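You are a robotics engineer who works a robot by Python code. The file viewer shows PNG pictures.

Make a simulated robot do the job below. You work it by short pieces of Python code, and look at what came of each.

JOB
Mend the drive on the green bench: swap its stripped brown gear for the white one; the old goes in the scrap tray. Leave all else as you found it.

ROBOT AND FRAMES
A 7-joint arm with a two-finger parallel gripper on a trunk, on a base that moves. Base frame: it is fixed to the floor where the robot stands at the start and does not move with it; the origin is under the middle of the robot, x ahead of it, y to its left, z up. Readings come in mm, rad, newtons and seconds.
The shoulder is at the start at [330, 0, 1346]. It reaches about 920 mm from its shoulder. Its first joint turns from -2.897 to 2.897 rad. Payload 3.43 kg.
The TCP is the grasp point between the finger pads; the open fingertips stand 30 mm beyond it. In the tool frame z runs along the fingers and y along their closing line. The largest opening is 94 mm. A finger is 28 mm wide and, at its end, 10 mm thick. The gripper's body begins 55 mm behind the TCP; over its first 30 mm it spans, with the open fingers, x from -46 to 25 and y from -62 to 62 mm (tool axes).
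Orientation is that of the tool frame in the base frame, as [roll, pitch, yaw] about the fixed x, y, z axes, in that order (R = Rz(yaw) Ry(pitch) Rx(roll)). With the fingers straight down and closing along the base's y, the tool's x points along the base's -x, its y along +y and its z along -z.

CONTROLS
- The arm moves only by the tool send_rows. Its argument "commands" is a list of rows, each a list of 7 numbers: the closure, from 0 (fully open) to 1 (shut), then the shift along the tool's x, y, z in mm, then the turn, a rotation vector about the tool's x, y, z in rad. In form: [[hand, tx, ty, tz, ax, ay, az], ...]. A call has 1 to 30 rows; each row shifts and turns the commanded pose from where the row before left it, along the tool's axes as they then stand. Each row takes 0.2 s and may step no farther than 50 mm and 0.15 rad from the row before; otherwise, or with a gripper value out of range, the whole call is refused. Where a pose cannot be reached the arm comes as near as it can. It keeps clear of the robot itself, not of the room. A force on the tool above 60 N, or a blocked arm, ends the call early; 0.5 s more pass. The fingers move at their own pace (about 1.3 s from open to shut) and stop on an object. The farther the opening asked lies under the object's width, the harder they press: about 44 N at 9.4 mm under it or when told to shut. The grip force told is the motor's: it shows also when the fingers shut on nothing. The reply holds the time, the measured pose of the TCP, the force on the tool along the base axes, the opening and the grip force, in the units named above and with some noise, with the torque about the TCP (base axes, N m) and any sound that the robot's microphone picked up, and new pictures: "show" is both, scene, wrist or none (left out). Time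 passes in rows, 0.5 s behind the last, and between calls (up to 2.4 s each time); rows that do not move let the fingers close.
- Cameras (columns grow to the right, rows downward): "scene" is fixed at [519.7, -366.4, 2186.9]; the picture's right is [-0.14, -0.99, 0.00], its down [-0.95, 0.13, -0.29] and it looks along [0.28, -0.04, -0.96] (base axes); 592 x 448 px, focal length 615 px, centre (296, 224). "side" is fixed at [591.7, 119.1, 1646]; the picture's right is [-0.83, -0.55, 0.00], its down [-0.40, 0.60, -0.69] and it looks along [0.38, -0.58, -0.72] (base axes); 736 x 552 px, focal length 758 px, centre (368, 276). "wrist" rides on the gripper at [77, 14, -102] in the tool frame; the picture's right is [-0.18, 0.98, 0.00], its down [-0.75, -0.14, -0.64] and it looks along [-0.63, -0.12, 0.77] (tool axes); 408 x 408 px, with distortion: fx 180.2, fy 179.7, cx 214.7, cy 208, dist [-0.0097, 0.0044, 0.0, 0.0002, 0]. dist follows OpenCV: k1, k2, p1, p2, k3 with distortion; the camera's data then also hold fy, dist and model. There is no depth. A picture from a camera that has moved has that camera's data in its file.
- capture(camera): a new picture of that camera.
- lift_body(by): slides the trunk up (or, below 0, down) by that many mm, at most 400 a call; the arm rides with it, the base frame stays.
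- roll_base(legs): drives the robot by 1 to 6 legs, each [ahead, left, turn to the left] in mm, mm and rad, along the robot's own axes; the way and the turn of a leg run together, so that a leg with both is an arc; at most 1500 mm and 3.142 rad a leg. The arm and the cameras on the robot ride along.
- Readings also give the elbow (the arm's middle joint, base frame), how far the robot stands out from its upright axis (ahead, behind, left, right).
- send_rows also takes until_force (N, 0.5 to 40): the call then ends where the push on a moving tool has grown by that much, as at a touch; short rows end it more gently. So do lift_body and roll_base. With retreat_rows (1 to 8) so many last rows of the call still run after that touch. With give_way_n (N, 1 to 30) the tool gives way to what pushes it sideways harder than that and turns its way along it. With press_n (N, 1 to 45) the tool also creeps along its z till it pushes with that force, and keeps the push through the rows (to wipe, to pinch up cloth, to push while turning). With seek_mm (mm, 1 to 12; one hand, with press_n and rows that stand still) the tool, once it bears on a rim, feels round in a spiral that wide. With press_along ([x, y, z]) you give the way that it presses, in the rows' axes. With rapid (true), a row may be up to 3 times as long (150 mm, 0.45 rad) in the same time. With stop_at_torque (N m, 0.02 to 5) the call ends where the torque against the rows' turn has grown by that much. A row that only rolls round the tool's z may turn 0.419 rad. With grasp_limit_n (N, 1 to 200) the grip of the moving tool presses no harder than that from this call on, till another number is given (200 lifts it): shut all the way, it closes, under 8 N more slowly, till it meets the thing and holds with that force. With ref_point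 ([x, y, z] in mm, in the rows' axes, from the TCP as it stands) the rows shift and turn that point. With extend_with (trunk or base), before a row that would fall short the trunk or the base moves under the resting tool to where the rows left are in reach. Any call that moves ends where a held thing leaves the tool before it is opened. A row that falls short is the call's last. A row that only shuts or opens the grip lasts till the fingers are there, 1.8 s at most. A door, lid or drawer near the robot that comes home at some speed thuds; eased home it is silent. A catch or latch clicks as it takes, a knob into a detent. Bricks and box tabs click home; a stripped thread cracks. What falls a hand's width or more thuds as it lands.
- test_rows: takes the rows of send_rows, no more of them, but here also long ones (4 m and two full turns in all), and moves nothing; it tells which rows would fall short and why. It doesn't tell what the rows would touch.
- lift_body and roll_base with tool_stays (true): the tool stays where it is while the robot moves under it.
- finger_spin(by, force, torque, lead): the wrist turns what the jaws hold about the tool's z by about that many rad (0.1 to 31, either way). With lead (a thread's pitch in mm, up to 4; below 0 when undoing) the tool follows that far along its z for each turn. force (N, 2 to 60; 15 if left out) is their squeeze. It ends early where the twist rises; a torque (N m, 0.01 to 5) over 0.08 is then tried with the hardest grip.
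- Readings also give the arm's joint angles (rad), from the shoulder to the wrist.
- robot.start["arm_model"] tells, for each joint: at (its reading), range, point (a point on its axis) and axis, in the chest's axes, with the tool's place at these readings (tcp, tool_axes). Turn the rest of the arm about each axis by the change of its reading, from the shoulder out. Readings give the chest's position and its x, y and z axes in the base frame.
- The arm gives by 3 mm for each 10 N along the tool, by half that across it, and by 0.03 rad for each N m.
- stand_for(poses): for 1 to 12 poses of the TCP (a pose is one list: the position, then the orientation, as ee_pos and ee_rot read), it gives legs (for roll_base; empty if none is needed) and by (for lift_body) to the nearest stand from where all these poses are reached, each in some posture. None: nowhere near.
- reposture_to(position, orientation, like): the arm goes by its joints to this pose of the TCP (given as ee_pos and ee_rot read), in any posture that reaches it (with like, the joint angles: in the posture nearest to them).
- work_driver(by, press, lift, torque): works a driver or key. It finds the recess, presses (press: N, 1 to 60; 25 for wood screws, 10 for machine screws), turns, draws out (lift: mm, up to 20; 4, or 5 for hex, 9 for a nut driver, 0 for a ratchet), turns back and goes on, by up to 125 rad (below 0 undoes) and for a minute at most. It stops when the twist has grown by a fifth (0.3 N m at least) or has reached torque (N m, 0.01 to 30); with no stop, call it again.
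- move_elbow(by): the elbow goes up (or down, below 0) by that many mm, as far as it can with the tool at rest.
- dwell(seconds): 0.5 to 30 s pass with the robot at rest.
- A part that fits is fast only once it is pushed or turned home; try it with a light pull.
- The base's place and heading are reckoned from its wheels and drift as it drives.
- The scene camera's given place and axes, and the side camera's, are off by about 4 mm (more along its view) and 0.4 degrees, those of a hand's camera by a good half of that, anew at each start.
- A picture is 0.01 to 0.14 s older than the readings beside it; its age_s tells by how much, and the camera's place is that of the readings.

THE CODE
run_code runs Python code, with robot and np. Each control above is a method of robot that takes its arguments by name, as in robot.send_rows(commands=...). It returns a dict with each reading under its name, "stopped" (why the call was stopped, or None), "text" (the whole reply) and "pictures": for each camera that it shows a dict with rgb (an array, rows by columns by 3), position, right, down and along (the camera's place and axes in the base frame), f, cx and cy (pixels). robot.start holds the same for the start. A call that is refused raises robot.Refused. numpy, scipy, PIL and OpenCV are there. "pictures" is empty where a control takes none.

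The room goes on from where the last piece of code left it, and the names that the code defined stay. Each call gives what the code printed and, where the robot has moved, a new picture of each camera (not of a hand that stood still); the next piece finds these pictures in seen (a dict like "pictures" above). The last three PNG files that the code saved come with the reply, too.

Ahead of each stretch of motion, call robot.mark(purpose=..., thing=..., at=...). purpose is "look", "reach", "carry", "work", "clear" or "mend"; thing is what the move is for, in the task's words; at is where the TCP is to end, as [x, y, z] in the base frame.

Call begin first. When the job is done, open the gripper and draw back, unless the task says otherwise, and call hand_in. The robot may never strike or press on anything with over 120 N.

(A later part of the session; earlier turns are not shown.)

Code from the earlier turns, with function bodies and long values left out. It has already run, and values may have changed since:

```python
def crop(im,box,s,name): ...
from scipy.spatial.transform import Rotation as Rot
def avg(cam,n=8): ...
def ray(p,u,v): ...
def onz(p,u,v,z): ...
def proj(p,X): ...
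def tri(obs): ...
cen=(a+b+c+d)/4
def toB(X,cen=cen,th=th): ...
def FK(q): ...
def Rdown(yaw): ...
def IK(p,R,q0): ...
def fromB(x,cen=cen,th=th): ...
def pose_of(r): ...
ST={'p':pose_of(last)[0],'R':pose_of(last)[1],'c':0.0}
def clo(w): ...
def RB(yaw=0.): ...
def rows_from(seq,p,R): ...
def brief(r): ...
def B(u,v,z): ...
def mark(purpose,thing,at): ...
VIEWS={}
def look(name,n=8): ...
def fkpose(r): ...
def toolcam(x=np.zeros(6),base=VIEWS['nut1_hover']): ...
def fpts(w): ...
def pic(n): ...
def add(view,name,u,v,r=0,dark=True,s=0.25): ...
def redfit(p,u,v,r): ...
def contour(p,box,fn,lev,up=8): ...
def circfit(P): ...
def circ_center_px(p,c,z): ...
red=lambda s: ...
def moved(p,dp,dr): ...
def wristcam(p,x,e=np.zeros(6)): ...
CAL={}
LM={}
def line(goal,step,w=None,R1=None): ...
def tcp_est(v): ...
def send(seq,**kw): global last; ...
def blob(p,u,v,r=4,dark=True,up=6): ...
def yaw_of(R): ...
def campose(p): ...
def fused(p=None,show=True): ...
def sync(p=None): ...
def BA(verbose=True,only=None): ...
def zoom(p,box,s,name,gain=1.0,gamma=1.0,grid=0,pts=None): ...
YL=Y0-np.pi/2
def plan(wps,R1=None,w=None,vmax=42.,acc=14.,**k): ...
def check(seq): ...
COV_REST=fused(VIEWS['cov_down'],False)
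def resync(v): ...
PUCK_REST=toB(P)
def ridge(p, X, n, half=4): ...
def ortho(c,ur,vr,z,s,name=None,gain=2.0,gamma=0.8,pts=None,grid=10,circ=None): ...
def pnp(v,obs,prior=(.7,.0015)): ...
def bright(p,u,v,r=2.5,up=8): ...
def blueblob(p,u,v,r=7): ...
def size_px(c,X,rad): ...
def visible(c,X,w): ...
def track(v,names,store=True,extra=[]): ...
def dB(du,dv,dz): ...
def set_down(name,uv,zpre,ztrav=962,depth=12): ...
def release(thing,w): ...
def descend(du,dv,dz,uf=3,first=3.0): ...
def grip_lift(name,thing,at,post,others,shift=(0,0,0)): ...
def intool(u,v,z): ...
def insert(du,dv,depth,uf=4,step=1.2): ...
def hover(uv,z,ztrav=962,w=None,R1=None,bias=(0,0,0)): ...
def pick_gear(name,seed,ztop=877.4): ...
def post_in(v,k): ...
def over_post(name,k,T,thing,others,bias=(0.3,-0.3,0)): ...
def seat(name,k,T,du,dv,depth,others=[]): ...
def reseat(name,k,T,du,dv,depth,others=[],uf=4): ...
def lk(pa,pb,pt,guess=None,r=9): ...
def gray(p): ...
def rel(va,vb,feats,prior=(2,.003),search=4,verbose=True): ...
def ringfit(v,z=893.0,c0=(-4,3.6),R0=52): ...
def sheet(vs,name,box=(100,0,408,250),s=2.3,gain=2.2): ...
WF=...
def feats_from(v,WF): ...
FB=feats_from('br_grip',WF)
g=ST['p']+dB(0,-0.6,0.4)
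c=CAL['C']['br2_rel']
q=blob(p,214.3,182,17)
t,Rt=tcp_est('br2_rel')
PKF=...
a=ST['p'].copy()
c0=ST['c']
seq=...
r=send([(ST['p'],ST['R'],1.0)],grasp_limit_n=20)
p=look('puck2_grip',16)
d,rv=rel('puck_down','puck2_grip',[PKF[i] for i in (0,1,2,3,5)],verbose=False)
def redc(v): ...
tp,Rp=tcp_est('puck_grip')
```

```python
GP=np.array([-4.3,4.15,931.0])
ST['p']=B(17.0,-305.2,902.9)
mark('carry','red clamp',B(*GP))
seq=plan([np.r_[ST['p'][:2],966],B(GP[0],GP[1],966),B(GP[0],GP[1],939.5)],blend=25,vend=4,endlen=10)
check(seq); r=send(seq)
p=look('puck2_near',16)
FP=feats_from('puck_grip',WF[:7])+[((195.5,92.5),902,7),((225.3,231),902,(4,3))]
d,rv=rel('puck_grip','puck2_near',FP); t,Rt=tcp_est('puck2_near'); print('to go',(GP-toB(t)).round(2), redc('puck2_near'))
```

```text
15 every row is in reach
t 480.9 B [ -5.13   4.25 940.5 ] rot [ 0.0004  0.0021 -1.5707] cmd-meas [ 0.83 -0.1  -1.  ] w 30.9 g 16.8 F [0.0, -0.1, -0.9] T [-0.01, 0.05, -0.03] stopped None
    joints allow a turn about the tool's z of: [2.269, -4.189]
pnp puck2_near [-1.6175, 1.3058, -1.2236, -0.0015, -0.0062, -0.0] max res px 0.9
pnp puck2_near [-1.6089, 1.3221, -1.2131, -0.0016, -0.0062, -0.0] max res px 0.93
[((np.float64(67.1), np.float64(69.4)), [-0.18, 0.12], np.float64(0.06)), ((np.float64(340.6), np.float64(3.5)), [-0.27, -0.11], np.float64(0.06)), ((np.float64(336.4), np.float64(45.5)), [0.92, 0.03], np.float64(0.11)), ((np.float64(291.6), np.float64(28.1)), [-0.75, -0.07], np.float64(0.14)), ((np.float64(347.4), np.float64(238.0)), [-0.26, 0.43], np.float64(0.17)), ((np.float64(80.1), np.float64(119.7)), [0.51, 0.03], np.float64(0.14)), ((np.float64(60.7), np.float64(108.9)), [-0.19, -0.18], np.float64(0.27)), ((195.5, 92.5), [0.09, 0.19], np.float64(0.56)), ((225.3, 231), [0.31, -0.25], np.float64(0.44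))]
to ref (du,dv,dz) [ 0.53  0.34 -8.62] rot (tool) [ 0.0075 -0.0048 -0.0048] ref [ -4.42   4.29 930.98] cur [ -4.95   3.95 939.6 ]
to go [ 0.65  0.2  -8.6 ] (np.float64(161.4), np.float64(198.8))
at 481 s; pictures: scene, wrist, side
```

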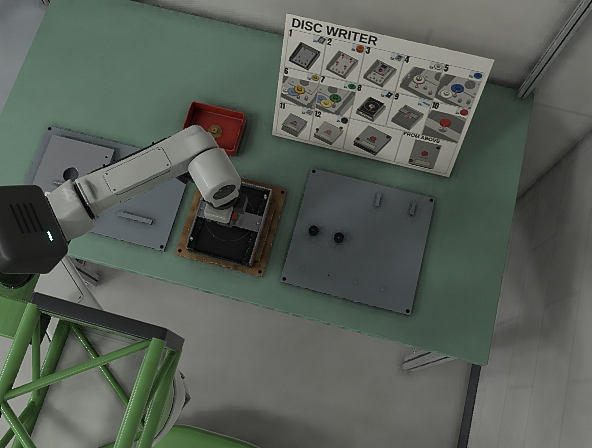

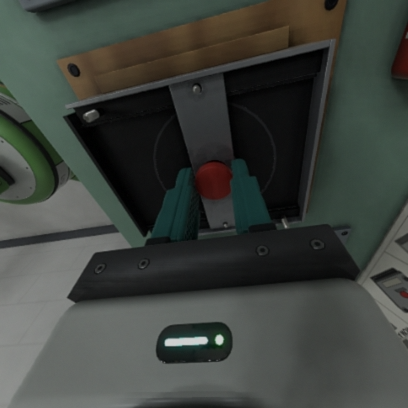

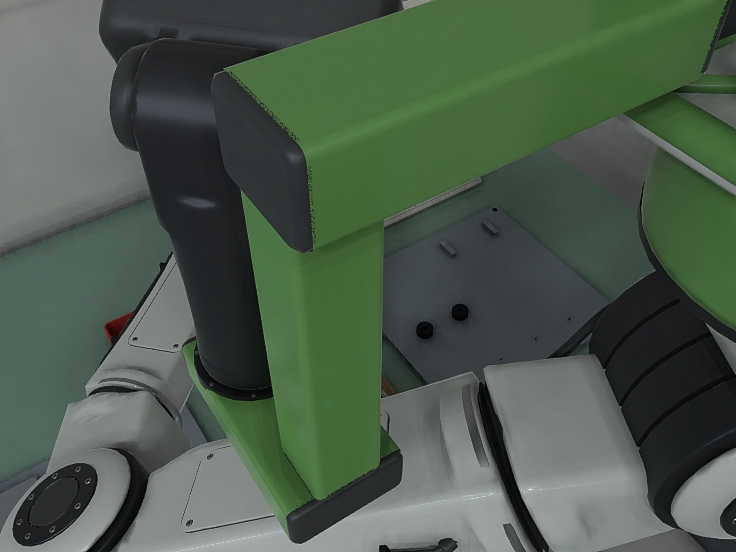

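```python
HI=[2,5,6,7,8]; WI=[0,1,3,4]
for I in (WI,HI):
    d,rv=rel('puck_grip','puck2_near',[FP[i] for i in I],prior=(2,.0015)); t,Rt=tcp_est('puck2_near'); print('to go',(GP-toB(t)).round(2))
    print('   pins in tool',post_in('puck2_near','bpL').round(2),post_in('puck2_near','bpR').round(2))
print(post_in('puck_grip','bpL').round(2),post_in('puck_grip','bpR').round(2))
zoom(p,(170,70,260,245),6,'a.png',2.2,0.8,grid=10,pts=proj(CAL['C']['puck2_near'],[LM['bpL'],LM['bpR']])-.5)
```

```text
pnp puck2_near [-0.0725, 0.8146, -1.3061, -0.0002, 0.0, 0.0001] max res px 0.17
pnp puck2_near [-0.0652, 0.8148, -1.3154, -0.0002, 0.0001, -0.0] max res px 0.17
[((np.float64(67.1), np.float64(69.4)), [0.01, 0.13], np.float64(0.05)), ((np.float64(340.6), np.float64(3.5)), [0.08, -0.02], np.float64(0.06)), ((np.float64(291.6), np.float64(28.1)), [-0.0, -0.12], np.float64(0.14)), ((np.float64(347.4), np.float64(238.0)), [-0.15, 0.03], np.float64(0.17))]
to ref (du,dv,dz) [-0.45  0.32 -8.7 ] rot (tool) [ 0.0012 -0.0037 -0.0047] ref [ -4.42   4.29 930.98] cur [ -3.97   3.97 939.68]
to go [-0.33  0.18 -8.68]
   pins in tool [63.98 -0.4  36.13] [-63.98   0.01  36.16]
pnp puck2_near [-0.86, 1.2815, -1.6365, -0.0008, -0.0, 0.0002] max res px 0.54
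pnp puck2_near [-0.8592, 1.2974, -1.6458, -0.0009, -0.0, 0.0002] max res px 0.56
[((np.float64(336.4), np.float64(45.5)), [0.06, 0.08], np.float64(0.11)), ((np.float64(80.1), np.float64(119.7)), [0.32, 0.05], np.float64(0.14)), ((np.float64(60.7), np.float64(108.9)), [-0.56, -0.1], np.float64(0.27)), ((195.5, 92.5), [-0.06, 0.15], np.float64(0.56)), ((225.3, 231), [0.23, -0.29], np.float64(0.44))]
to ref (du,dv,dz) [ 0.42  0.26 -8.41] rot (tool) [ 0.0016 -0.003  -0.0046] ref [ -4.42   4.29 930.98] cur [ -4.84   4.03 939.39]
to go [ 0.54  0.12 -8.39]
   pins in tool [63.94  0.47 35.8 ] [-64.03   0.85  35.92]
[63.76  0.38 27.2 ] [-64.21   0.18  27.7 ]
at 481 s; pictures: a.png
```

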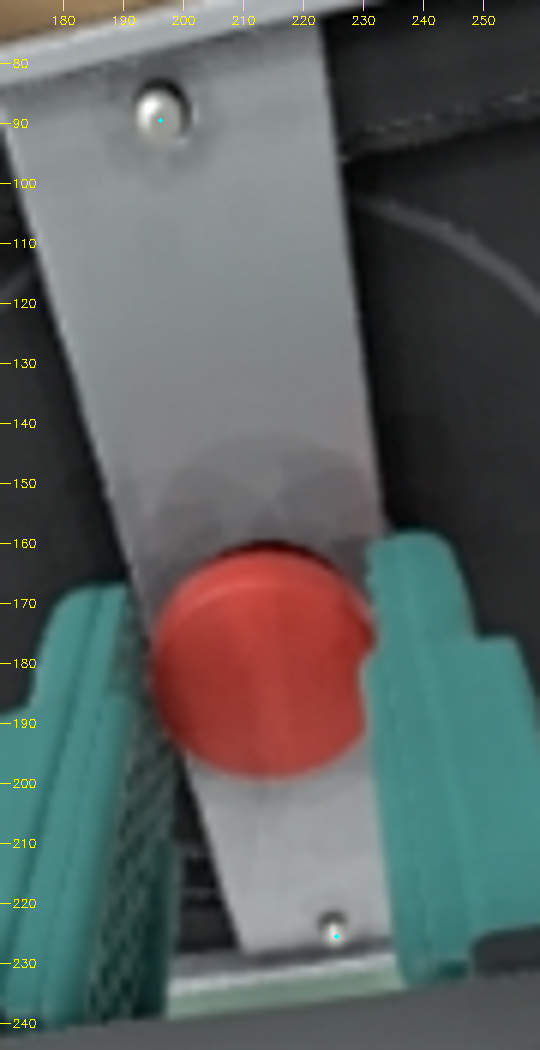

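```python
mark('work','red clamp',B(*GP))
r=insert(0.5,0.15,11.5,uf=3)
p=look('puck2_in',16)
FPH=[FP[i] for i in HI]
d,rv=rel('puck_grip','puck2_in',FPH,prior=(2,.0015)); t,Rt=tcp_est('puck2_in'); print('to go',(GP-toB(t)).round(2),redc('puck2_in'))
sheet(['puck_grip','puck2_in'],'a.png',box=(170,70,260,245),s=6)
```

```text
t 483.8 B [ -4.2    6.16 931.8 ] rot [ 0.0004  0.0021 -1.5707] cmd-meas [ 0.4  -1.86  0.  ] w 30.9 g 16.7 F [-0.4, -0.2, 1.1] T [-0.02, 0.0, -0.01] stopped stopped in row 11: the force on the tool changed by as much as was asked; the commanded pose now lies on the row's line, as far along as the tool got
    joints allow a turn about the tool's z of: [2.269, -4.189]
    stopped in row 11: the force on the tool changed by as much as was asked; the commanded pose now lies on the row's line, as far along as the tool got
pnp puck2_in [-1.2828, -0.3103, 0.5564, 0.0001, -0.0002, 0.0002] max res px 0.36
pnp puck2_in [-1.2734, -0.3067, 0.5436, 0.0001, -0.0002, 0.0002] max res px 0.35
[((np.float64(336.4), np.float64(45.5)), [-0.07, -0.03], np.float64(0.14)), ((np.float64(80.1), np.float64(119.7)), [0.09, 0.04], np.float64(0.13)), ((np.float64(60.7), np.float64(108.9)), [-0.14, -0.31], np.float64(0.29)), ((195.5, 92.5), [-0.01, 0.29], np.float64(0.47)), ((225.3, 231), [0.35, 0.05], np.float64(0.57))]
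to ref (du,dv,dz) [-0.39 -0.46  0.71] rot (tool) [ 0.0012 -0.0045 -0.0043] ref [ -4.42   4.29 930.98] cur [ -4.03   4.75 930.27]
to go [-0.27 -0.6   0.73] (np.float64(161.99), np.float64(198.81))
at 484 s; pictures: scene, wrist, side, a.png
```

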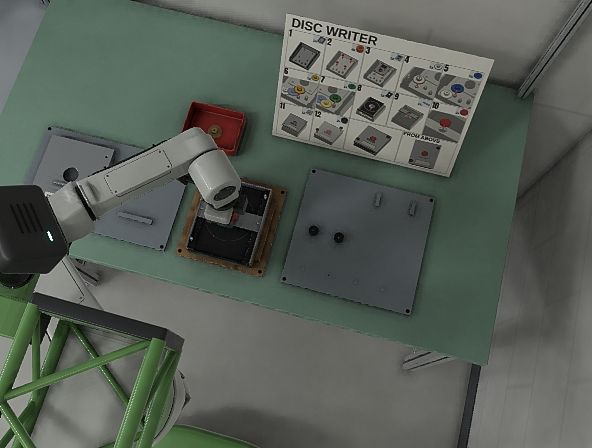

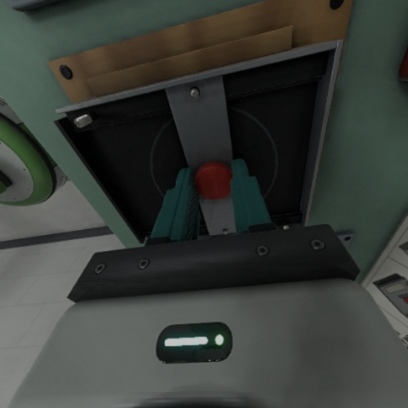

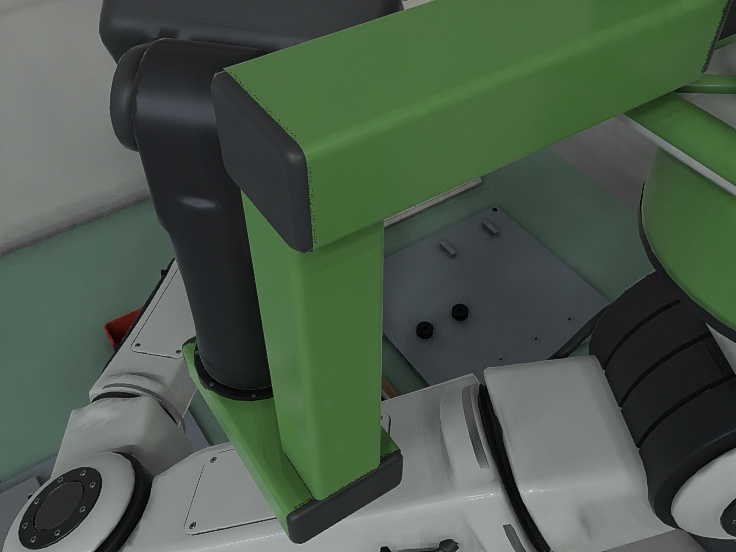

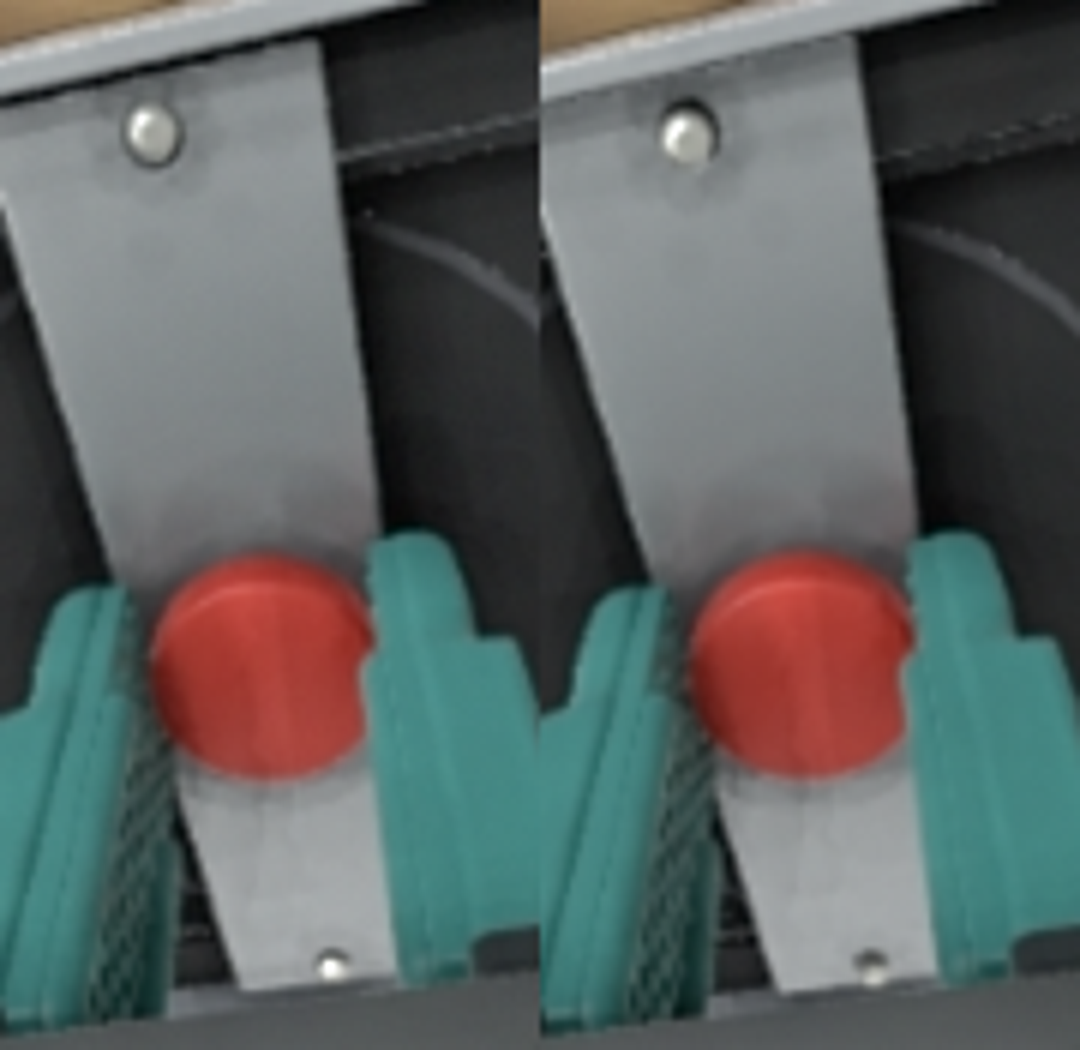

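```python
g=ST['p']+dB(-0.25,-0.85,0.4)
r=send([(g,ST['R'],1.0),(g,ST['R'],1.0)])
release('red clamp',39)
p=look('puck2_rel',16)
d,rv=rel('puck_grip','puck2_rel',FPH,prior=(2,.0015),verbose=False); t,Rt=tcp_est('puck2_rel'); print('to go',(GP-toB(t)).round(2),redc('puck2_rel'))
sheet(['puck_grip','puck2_rel'],'a.png',box=(170,70,260,245),s=5)
print([v for v in VIEWS if v.startswith('cov')],[v for v in CAL['C'] if v.startswith('cov')],COV_REST)
sheet([v for v in VIEWS if v.startswith('cov')],'b.png',box=(0,0,408,250),s=1.9,gain=1.7)
```

```text
t 484.2 B [ -4.74   5.39 931.6 ] rot [ 0.0004  0.0021 -1.5707] cmd-meas [ 0.69 -1.94  0.6 ] w 30.9 g 16.4 F [0.9, 1.6, -0.2] T [-0.03, 0.0, -0.03] stopped None
    joints allow a turn about the tool's z of: [2.269, -4.189]
t 485.0 B [ -4.81   5.03 931.2 ] rot [ 0.0004  0.0021 -1.5707] cmd-meas [ 0.76 -1.58  1.  ] w 38.3 g 0.1 F [-0.9, -0.1, -1.1] T [0.03, -0.02, 0.01] stopped None
    mean force: [0.34, 0.33, 0.65]
    joints allow a turn about the tool's z of: [2.269, -4.189]
pnp puck2_rel [-0.3781, -0.8027, -0.9705, -0.0003, -0.0001, -0.0003] max res px 0.18
pnp puck2_rel [-0.373, -0.7935, -0.9612, -0.0003, -0.0001, -0.0004] max res px 0.18
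to ref (du,dv,dz) [0.2  0.94 0.96] rot (tool) [ 0.0011 -0.0025 -0.0043] ref [ -4.42   4.29 930.98] cur [ -4.62   3.35 930.02]
to go [0.32 0.8  0.98] (np.float64(162.35), np.float64(199.0))
['cov_low', 'cov_grip', 'cov_lift', 'cov_over', 'cov_down', 'cov_released'] ['cov_down', 'cov_grip', 'cov_lift', 'cov_low'] (array([1065.14136548,   84.34290621,  914.0739962 ]), array([[ 0.37881669,  0.925471  ,  0.00115444],
       [ 0.92545919, -0.37881776,  0.00473135],
       [ 0.00481605, -0.00072393, -0.99998814]]))
at 485 s; pictures: scene, wrist, side, a.png, b.png
```

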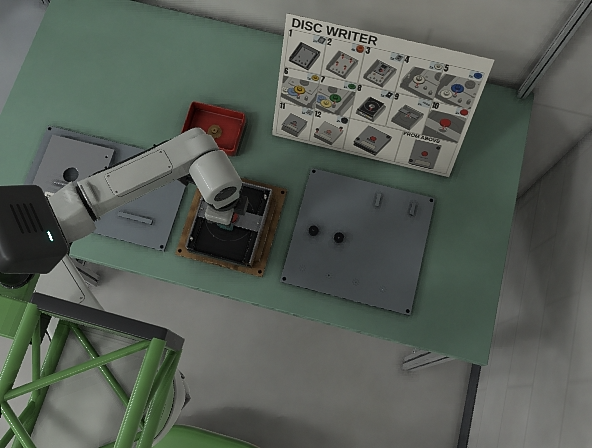

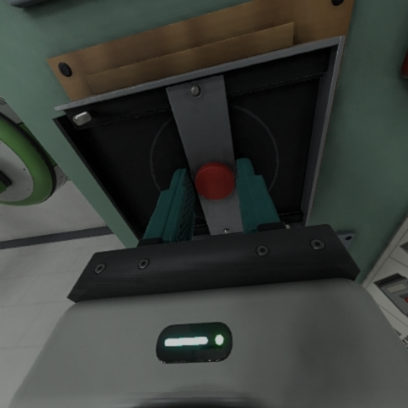

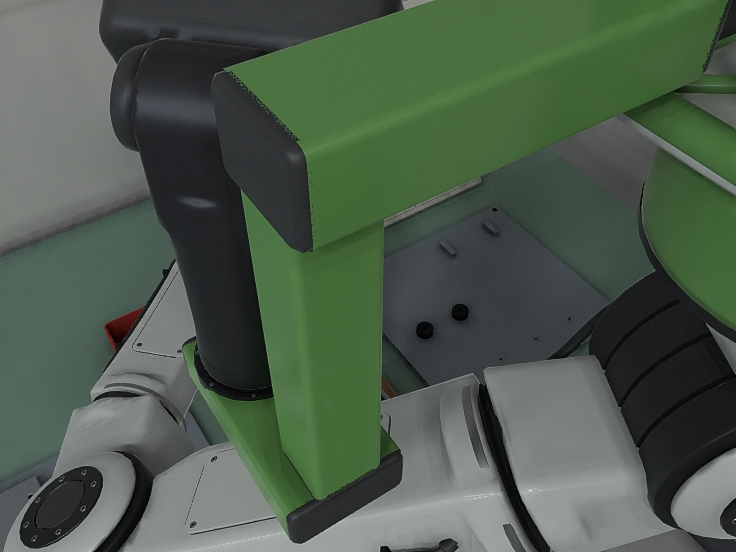

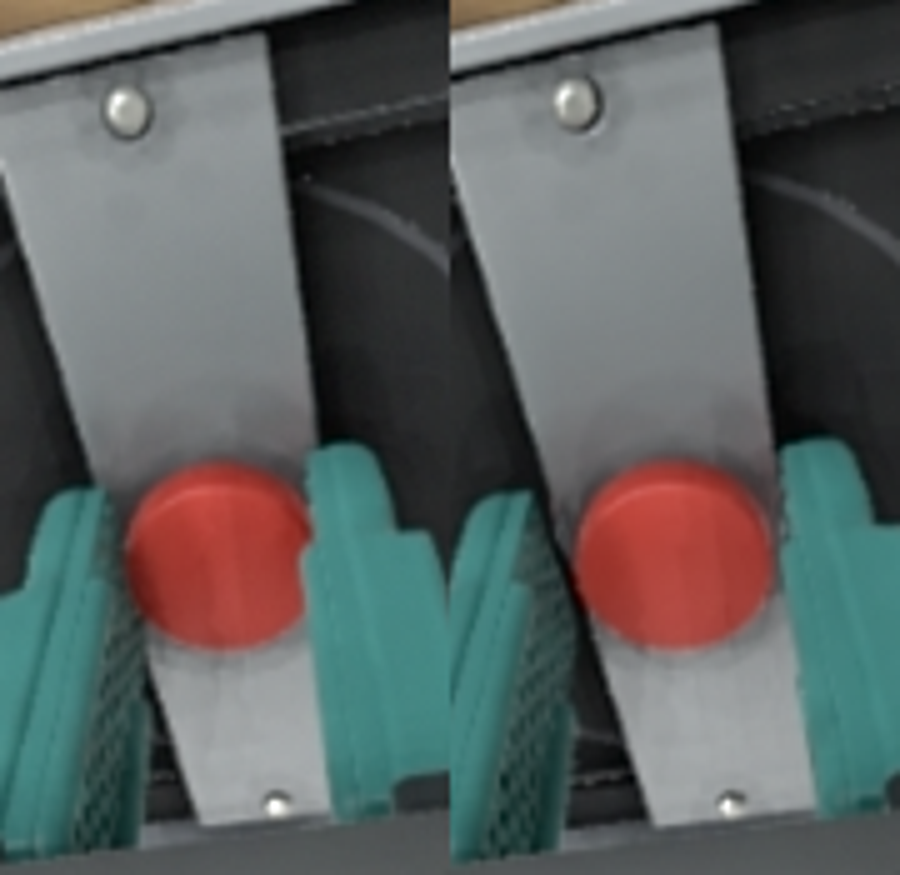

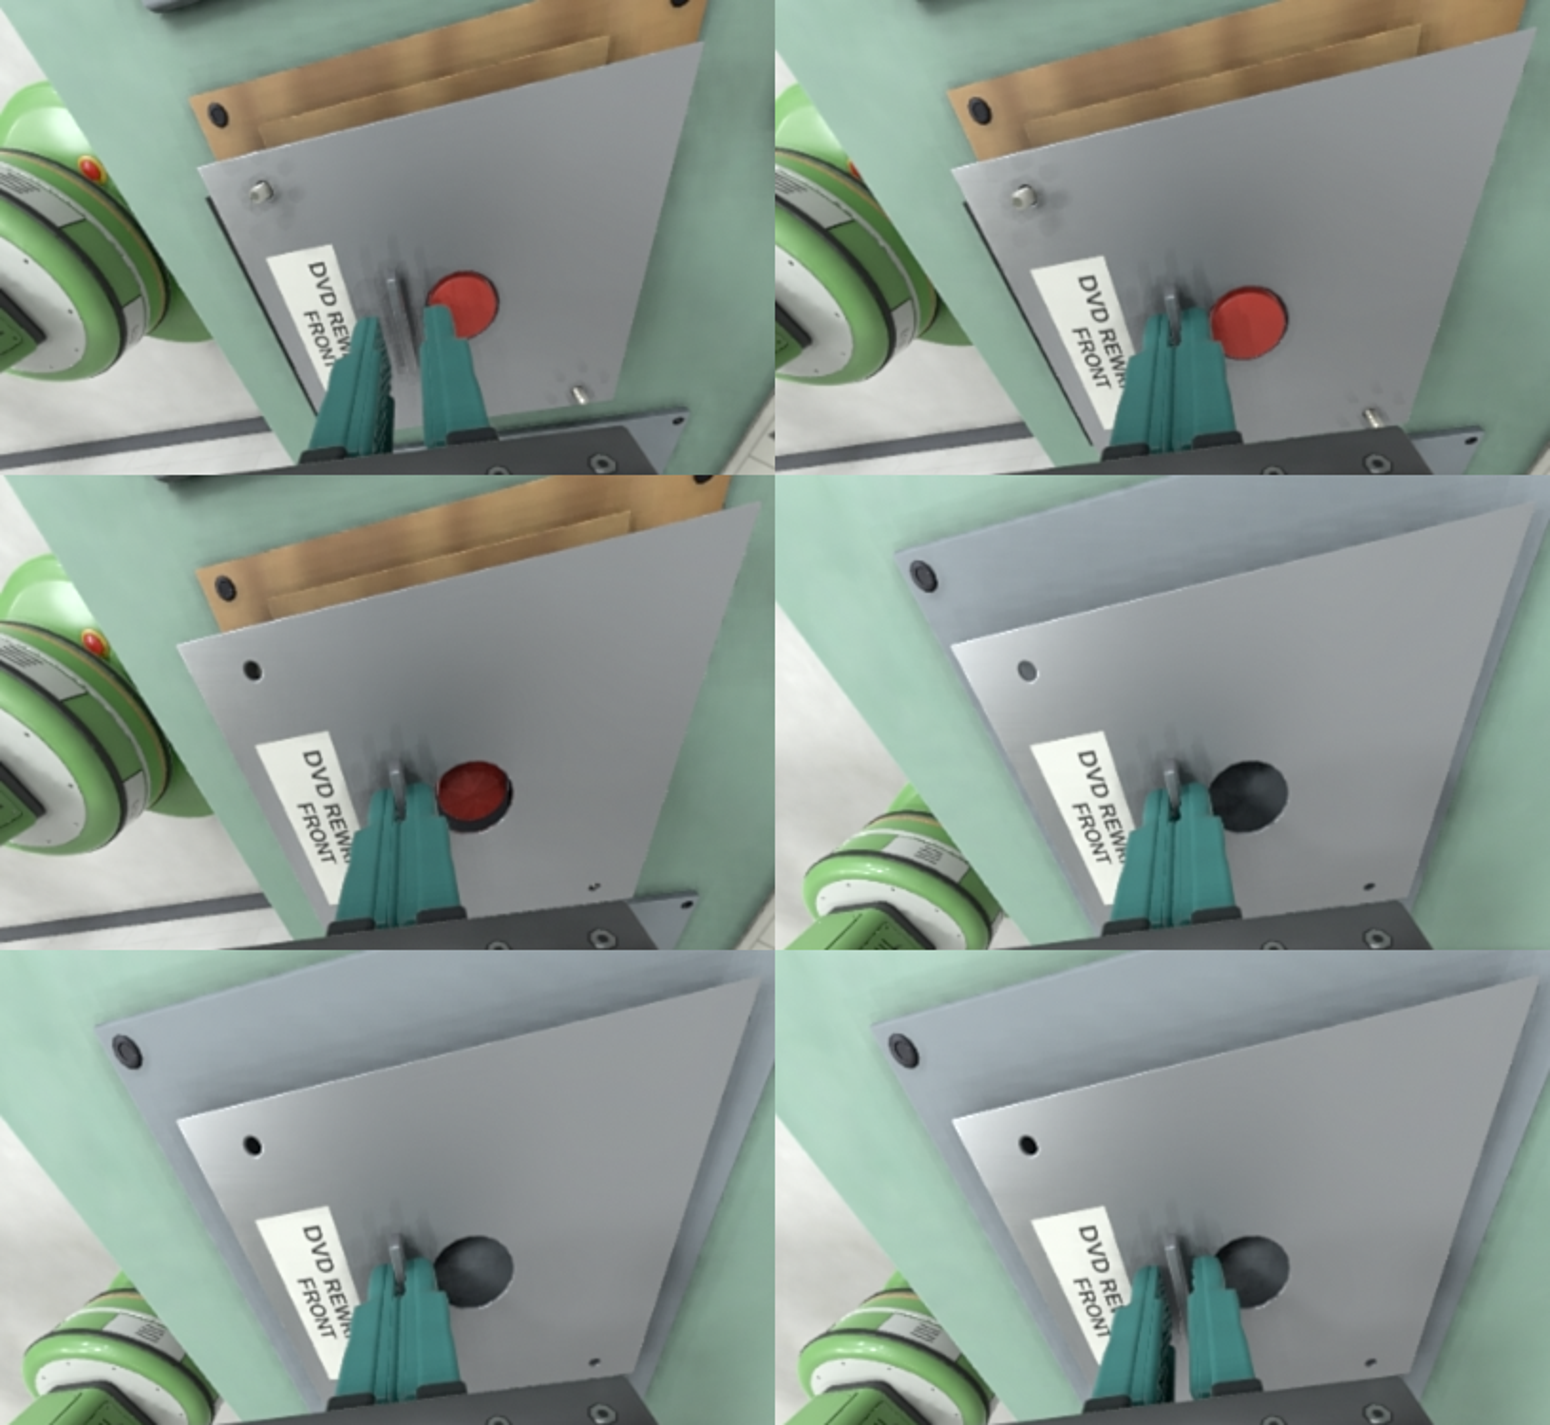

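```python
offs=[]
import io,contextlib
for v in ('puck2_near','puck2_in','puck2_rel'):
    with contextlib.redirect_stdout(io.StringIO()):
        rel('puck_grip',v,[FP[i] for i in WI],prior=(2,.001)); tw,Rw=tcp_est(v)
        rel('puck_grip',v,FPH,prior=(2,.001)); th,Rh=tcp_est(v)
    offs.append(toB(tw)-toB(th)); print(v,offs[-1].round(2),round(yaw_of(Rw)-yaw_of(Rh),4))
HOFF=np.mean(offs,0)
ST['p']=tw+[0,0,0.8]
CR=toB(COV_REST[0]); print(CR)
mark('reach','cover',B(*CR))
hover(CR[:2],927,ztrav=968,w=17,R1=RB(YL+0.003))
p=look('cov2_low',12); fused(p)
zc=CR[2]-31.2
CVF=[((132.8,102.3),zc,8),((312.8,216.8),zc,5),((96,90),zc,7),((397,18),zc,8),((137,143),zc,7),((172,137),zc,7),((162,172),zc,(13,14))]
d,rv=rel('cov_released','cov2_low',CVF)
zoom(VIEWS['cov_released'],(40,0,408,250),3,'a.png',1.7,0.8,grid=20,pts=[f[0] for f in CVF])
```

```text
Traceback (most recent call last):
  File "code119", line 7, in <module>
    offs.append(toB(tw)-toB(th)); print(v,offs[-1].round(2),round(yaw_of(Rw)-yaw_of(Rh),4))
                                                            ~~~~~^^^^^^^^^^^^^^^^^^^^^^^^^
TypeError: type numpy.ndarray doesn't define __round__ method
at 485 s; pictures: none, as the robot has not moved
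```

```python
th=toB.__defaults__[1]; assert np.allclose(cen,toB.__defaults__[0]); print(th, toB(B(10,20,30)), toB(ST['p']))
assert np.allclose(toB(B(10,20,30)),(10,20,30))
offs=[]
for v in ('puck2_near','puck2_in','puck2_rel'):
    with contextlib.redirect_stdout(io.StringIO()):
        rel('puck_grip',v,[FP[i] for i in WI],prior=(2,.001)); t_w,R_w=tcp_est(v)
        rel('puck_grip',v,FPH,prior=(2,.001)); t_h,R_h=tcp_est(v)
    offs.append(toB(t_w)-toB(t_h)); print(v,offs[-1].round(2),round(yaw_of(R_w)-yaw_of(R_h),4))
HOFF=np.mean(offs,0)
assert np.linalg.norm(t_w-ST['p'])<4
ST['p']=t_w+[0,0,0.8]
CR=toB(COV_REST[0]); print(CR)
mark('reach','cover',B(*CR))
hover(CR[:2],927,ztrav=968,w=17,R1=RB(YL+0.003))
p=look('cov2_low',12); fused(p)
zc=CR[2]-31.2
CVF=[((132.8,102.3),zc,8),((312.8,216.8),zc,5),((96,90),zc,7),((397,18),zc,8),((137,143),zc,7),((172,137),zc,7),((162,172),zc,(13,14))]
d,rv=rel('cov_released','cov2_low',CVF)
zoom(VIEWS['cov_released'],(40,0,408,250),3,'a.png',1.7,0.8,grid=20,pts=[f[0] for f in CVF])
```

```text
-0.39793506945470714 [10. 20. 30.] [ -4.05   3.45 932.2 ]
puck2_near [ 0.86 -0.06  0.3 ] -0.0001
puck2_in [ 0.81 -0.1   0.36] -0.0005
puck2_rel [ 0.84 -0.02  0.31] -0.0004
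[-25.42326392 383.4567966  914.0739962 ]
15 every row is in reach
t 488.4 B [-23.13 383.83 927.9 ] rot [ 0.0023  0.0002 -1.5667] cmd-meas [-2.29 -0.37 -0.9 ] w 17.4 g 0.0 F [0.5, -0.1, -0.9] T [-0.04, 0.01, 0.01] stopped None
    joints allow a turn about the tool's z of: [1.047, -5.061]
   cam [-23.48 384.31 926.53] [ 0.0024 -0.0003 -0.    ] yaw -1.5682
   ee [-23.13 383.83 927.9 ] [ 0.0016 -0.0013  0.0015] yaw -1.5682
   fk [-23.94 385.18 928.09] [ 0.0031  0.0004 -0.0002] yaw -1.5682
   cmd [-25.42 383.46 927.  ] [-0.     -0.      0.0044] yaw -1.5682
pnp cov2_low [0.1744, -0.5885, 1.0622, -0.0003, 0.0007, -0.001] max res px 0.11
pnp cov2_low [0.1688, -0.5829, 1.0524, -0.0004, 0.0007, -0.0011] max res px 0.12
[((132.8, 102.3), [0.01, 0.03], np.float64(0.08)), ((312.8, 216.8), [-0.01, -0.0], np.float64(0.09)), ((96, 90), [0.01, 0.11], np.float64(0.1)), ((397, 18), [0.04, -0.03], np.float64(0.33)), ((137, 143), [-0.01, -0.01], np.float64(0.06)), ((172, 137), [-0.05, -0.12], np.float64(0.06)), ((162, 172), [-0.01, -0.03], np.float64(0.15))]
to ref (du,dv,dz) [ -3.38  -0.48 -13.89] rot (tool) [ 0.0006  0.0017 -0.007 ] ref [-26.61 383.31 913.74] cur [-23.23 383.79 927.64]
at 488 s; pictures: scene, wrist, side, a.png
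```

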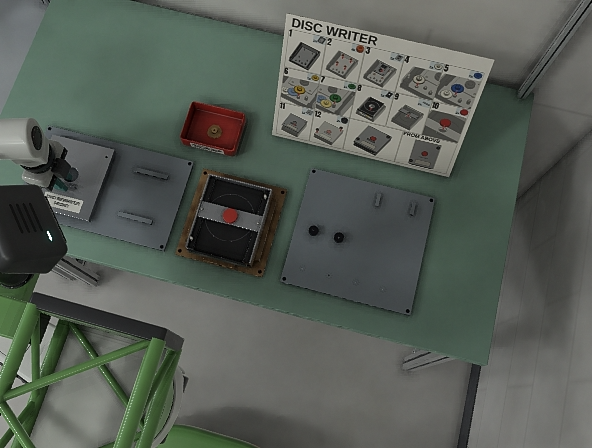

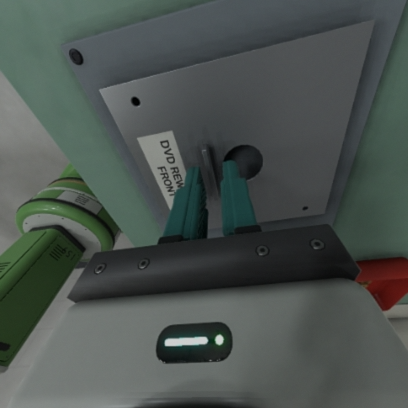

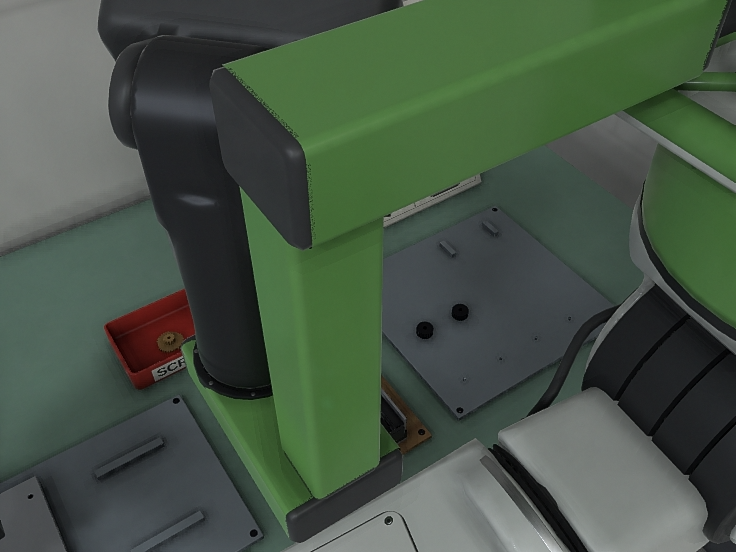

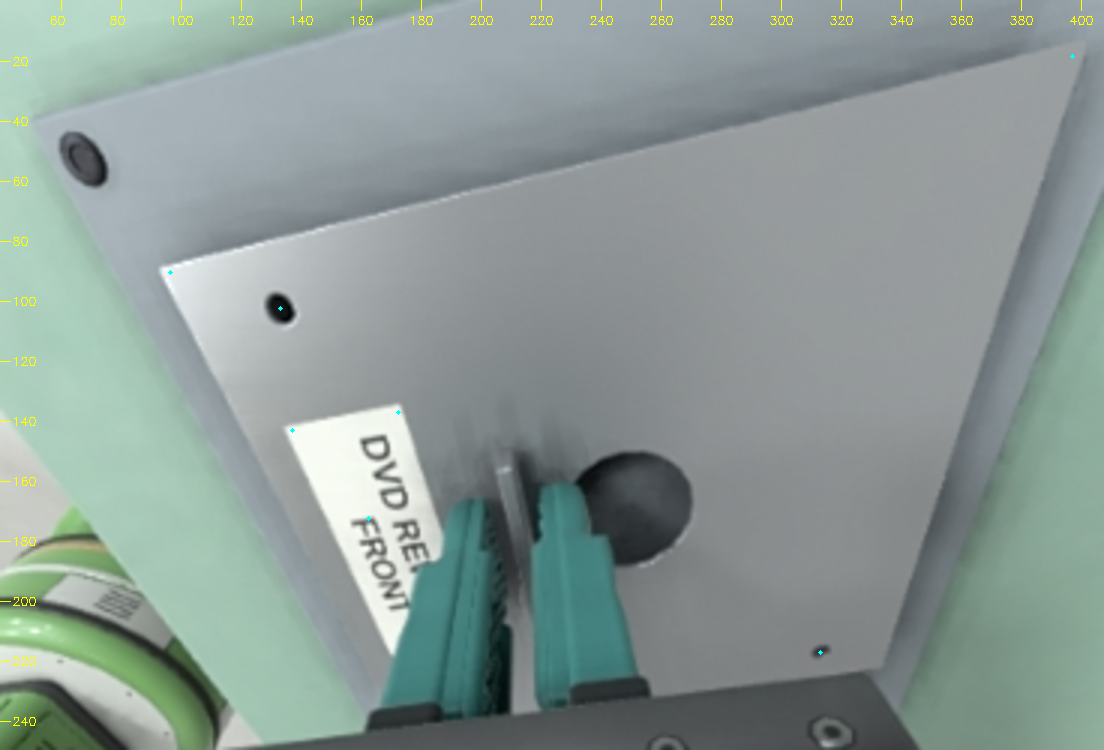

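```python
a=ST['p'].copy(); c0=ST['c']; R1=ST['R']@Rot.from_rotvec([0,0,-0.005]).as_matrix()
seq=[(a+dB(-2.4*f,-0.3*f,z),R1,c0+(clo(11)-c0)*g) for f,z,g in [(.6,-1.4,0),(1,-3.8,0),(1,-6.4,0),(1,-9,.3),(1,-11.4,.7),(1,-13.3,1)]]
r=send(seq,until_force=3)
p=look('cov2_pre',12); d,rv=rel('cov_down','cov2_pre',CVF,verbose=False)
```

```text
t 490.2 B [-26.91 383.54 914.9 ] rot [ 0.0009  0.0035 -1.5597] cmd-meas [-0.91 -0.39 -1.2 ] w 11.4 g 0.0 F [-0.2, 0.3, 0.1] T [-0.04, 0.02, 0.0] stopped None
    joints allow a turn about the tool's z of: [1.047, -5.061]
pnp cov2_pre [0.6082, -1.4172, 1.9569, 0.0001, 0.0003, 0.0013] max res px 0.09
pnp cov2_pre [0.5921, -1.4176, 1.9636, 0.0001, 0.0002, 0.0013] max res px 0.1
to ref (du,dv,dz) [0.81 0.38 0.41] rot (tool) [0.0007 0.0024 0.0025] ref [-24.64 383.27 913.5 ] cur [-25.45 382.89 913.08]
at 490 s; pictures: scene, wrist, side
```

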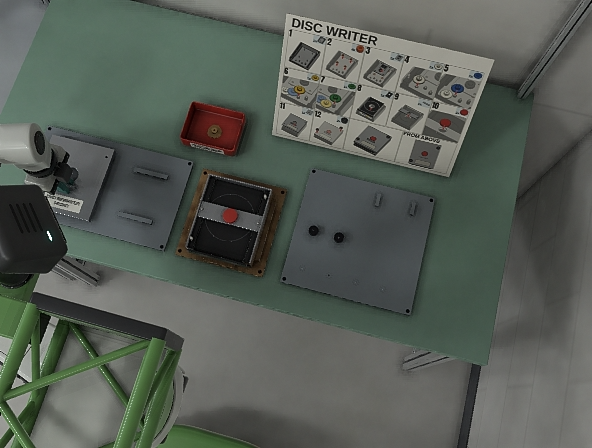

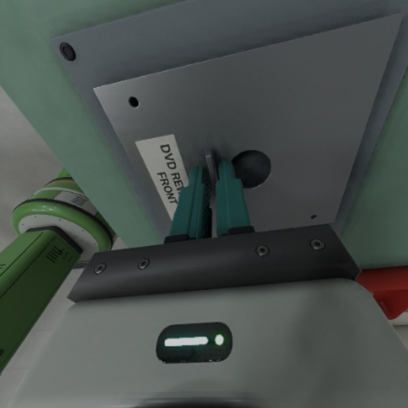

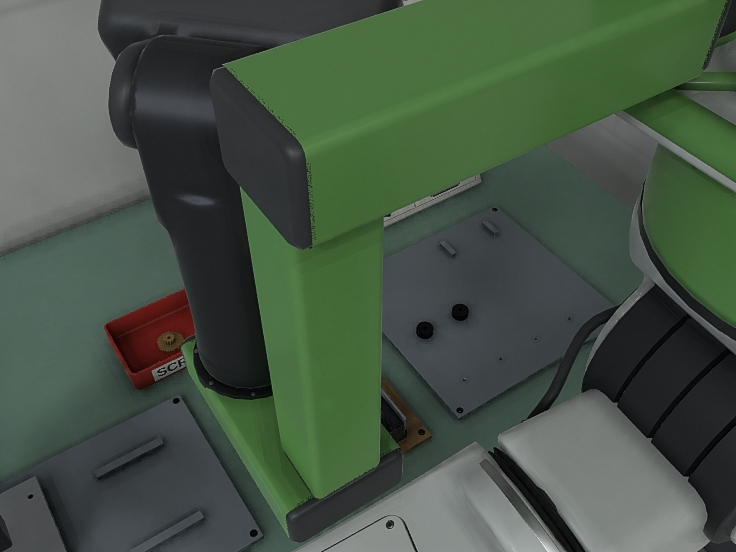

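```python
g=ST['p']+dB(0.5,0.2,0.2)
r=send([(g,ST['R'],1.0)],grasp_limit_n=200)
p=look('cov2_grip',16); d,rv=rel('cov_down','cov2_grip',CVF,verbose=False)
assert 2<r['width']<4.5
t_c,R_c=tcp_est('cov_grip'); print('cov_grip',toB(t_c).round(2),yaw_of(R_c),Rot.from_matrix(R_c@RB(yaw_of(R_c)).T).as_rotvec().round(4))
GC=toB(t_c)+[HOFF[0],HOFF[1],0]-d; print(GC)
ST['p']=B(-26.2,383.4,913.8)
mark('carry','cover',B(*GC))
seq=plan([np.r_[ST['p'][:2],990],B(GC[0],GC[1],990),B(GC[0],GC[1],959)],R1=RB(-1.5645),blend=22,vmax=36,acc=11,vend=4,endlen=10,rspan=(0.15,0.8))
check(seq); r=send(seq)
p=look('cov2_near',16); fused(p)
zoom(p,(40,0,408,250),3,'a.png',1.7,0.8,grid=20)
zoom(VIEWS['cov_lift'],(40,0,408,250),3,'b.png',1.7,0.8,grid=20)
print(toB(tcp_est('cov_lift')[0]))
```

```text
t 490.8 B [-26.86 383.67 915.3 ] rot [ 0.0003  0.0021 -1.5597] cmd-meas [-0.46 -0.32 -1.4 ] w 3.1 g 43.9 F [-0.5, 0.2, 0.5] T [-0.02, -0.01, -0.02] stopped None
    joints allow a turn about the tool's z of: [1.047, -5.061]
pnp cov2_grip [1.3681, -1.6707, 1.9625, -0.0004, 0.001, 0.0006] max res px 0.12
pnp cov2_grip [1.3564, -1.6775, 1.9623, -0.0004, 0.0009, 0.0006] max res px 0.11
to ref (du,dv,dz) [0.07 0.25 0.06] rot (tool) [0.0004 0.0031 0.0013] ref [-24.64 383.27 913.5 ] cur [-24.72 383.02 913.43]
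cov_grip [-33.61   2.61 939.25] -1.563680734056816 [ 0.0047 -0.0034 -0.    ]
[-32.85261411   2.29534213 939.18222413]
19 every row is in reach
t 495.0 B [-34.95   2.67 957.5 ] rot [-0.0025  0.0033 -1.5667] cmd-meas [ 2.1  -0.37  1.5 ] w 3.1 g 44.0 F [0.2, -0.2, -2.0] T [0.01, 0.02, 0.03] stopped None
    joints allow a turn about the tool's z of: [2.094, -4.014]
   cam [-34.89   1.33 957.01] [-0.0025  0.0013  0.    ] yaw -1.5675
   ee [-34.95   2.67 957.5 ] [0.0005 0.0037 0.0008] yaw -1.5675
   fk [-35.25   2.81 957.88] [-0.0033  0.0016  0.0014] yaw -1.5675
   cmd [-32.85   2.3  959.  ] [0.    0.    0.003] yaw -1.5675
[-35.24111681   4.23057293 952.60840167]
at 495 s; pictures: scene, wrist, side, a.png, b.png
```

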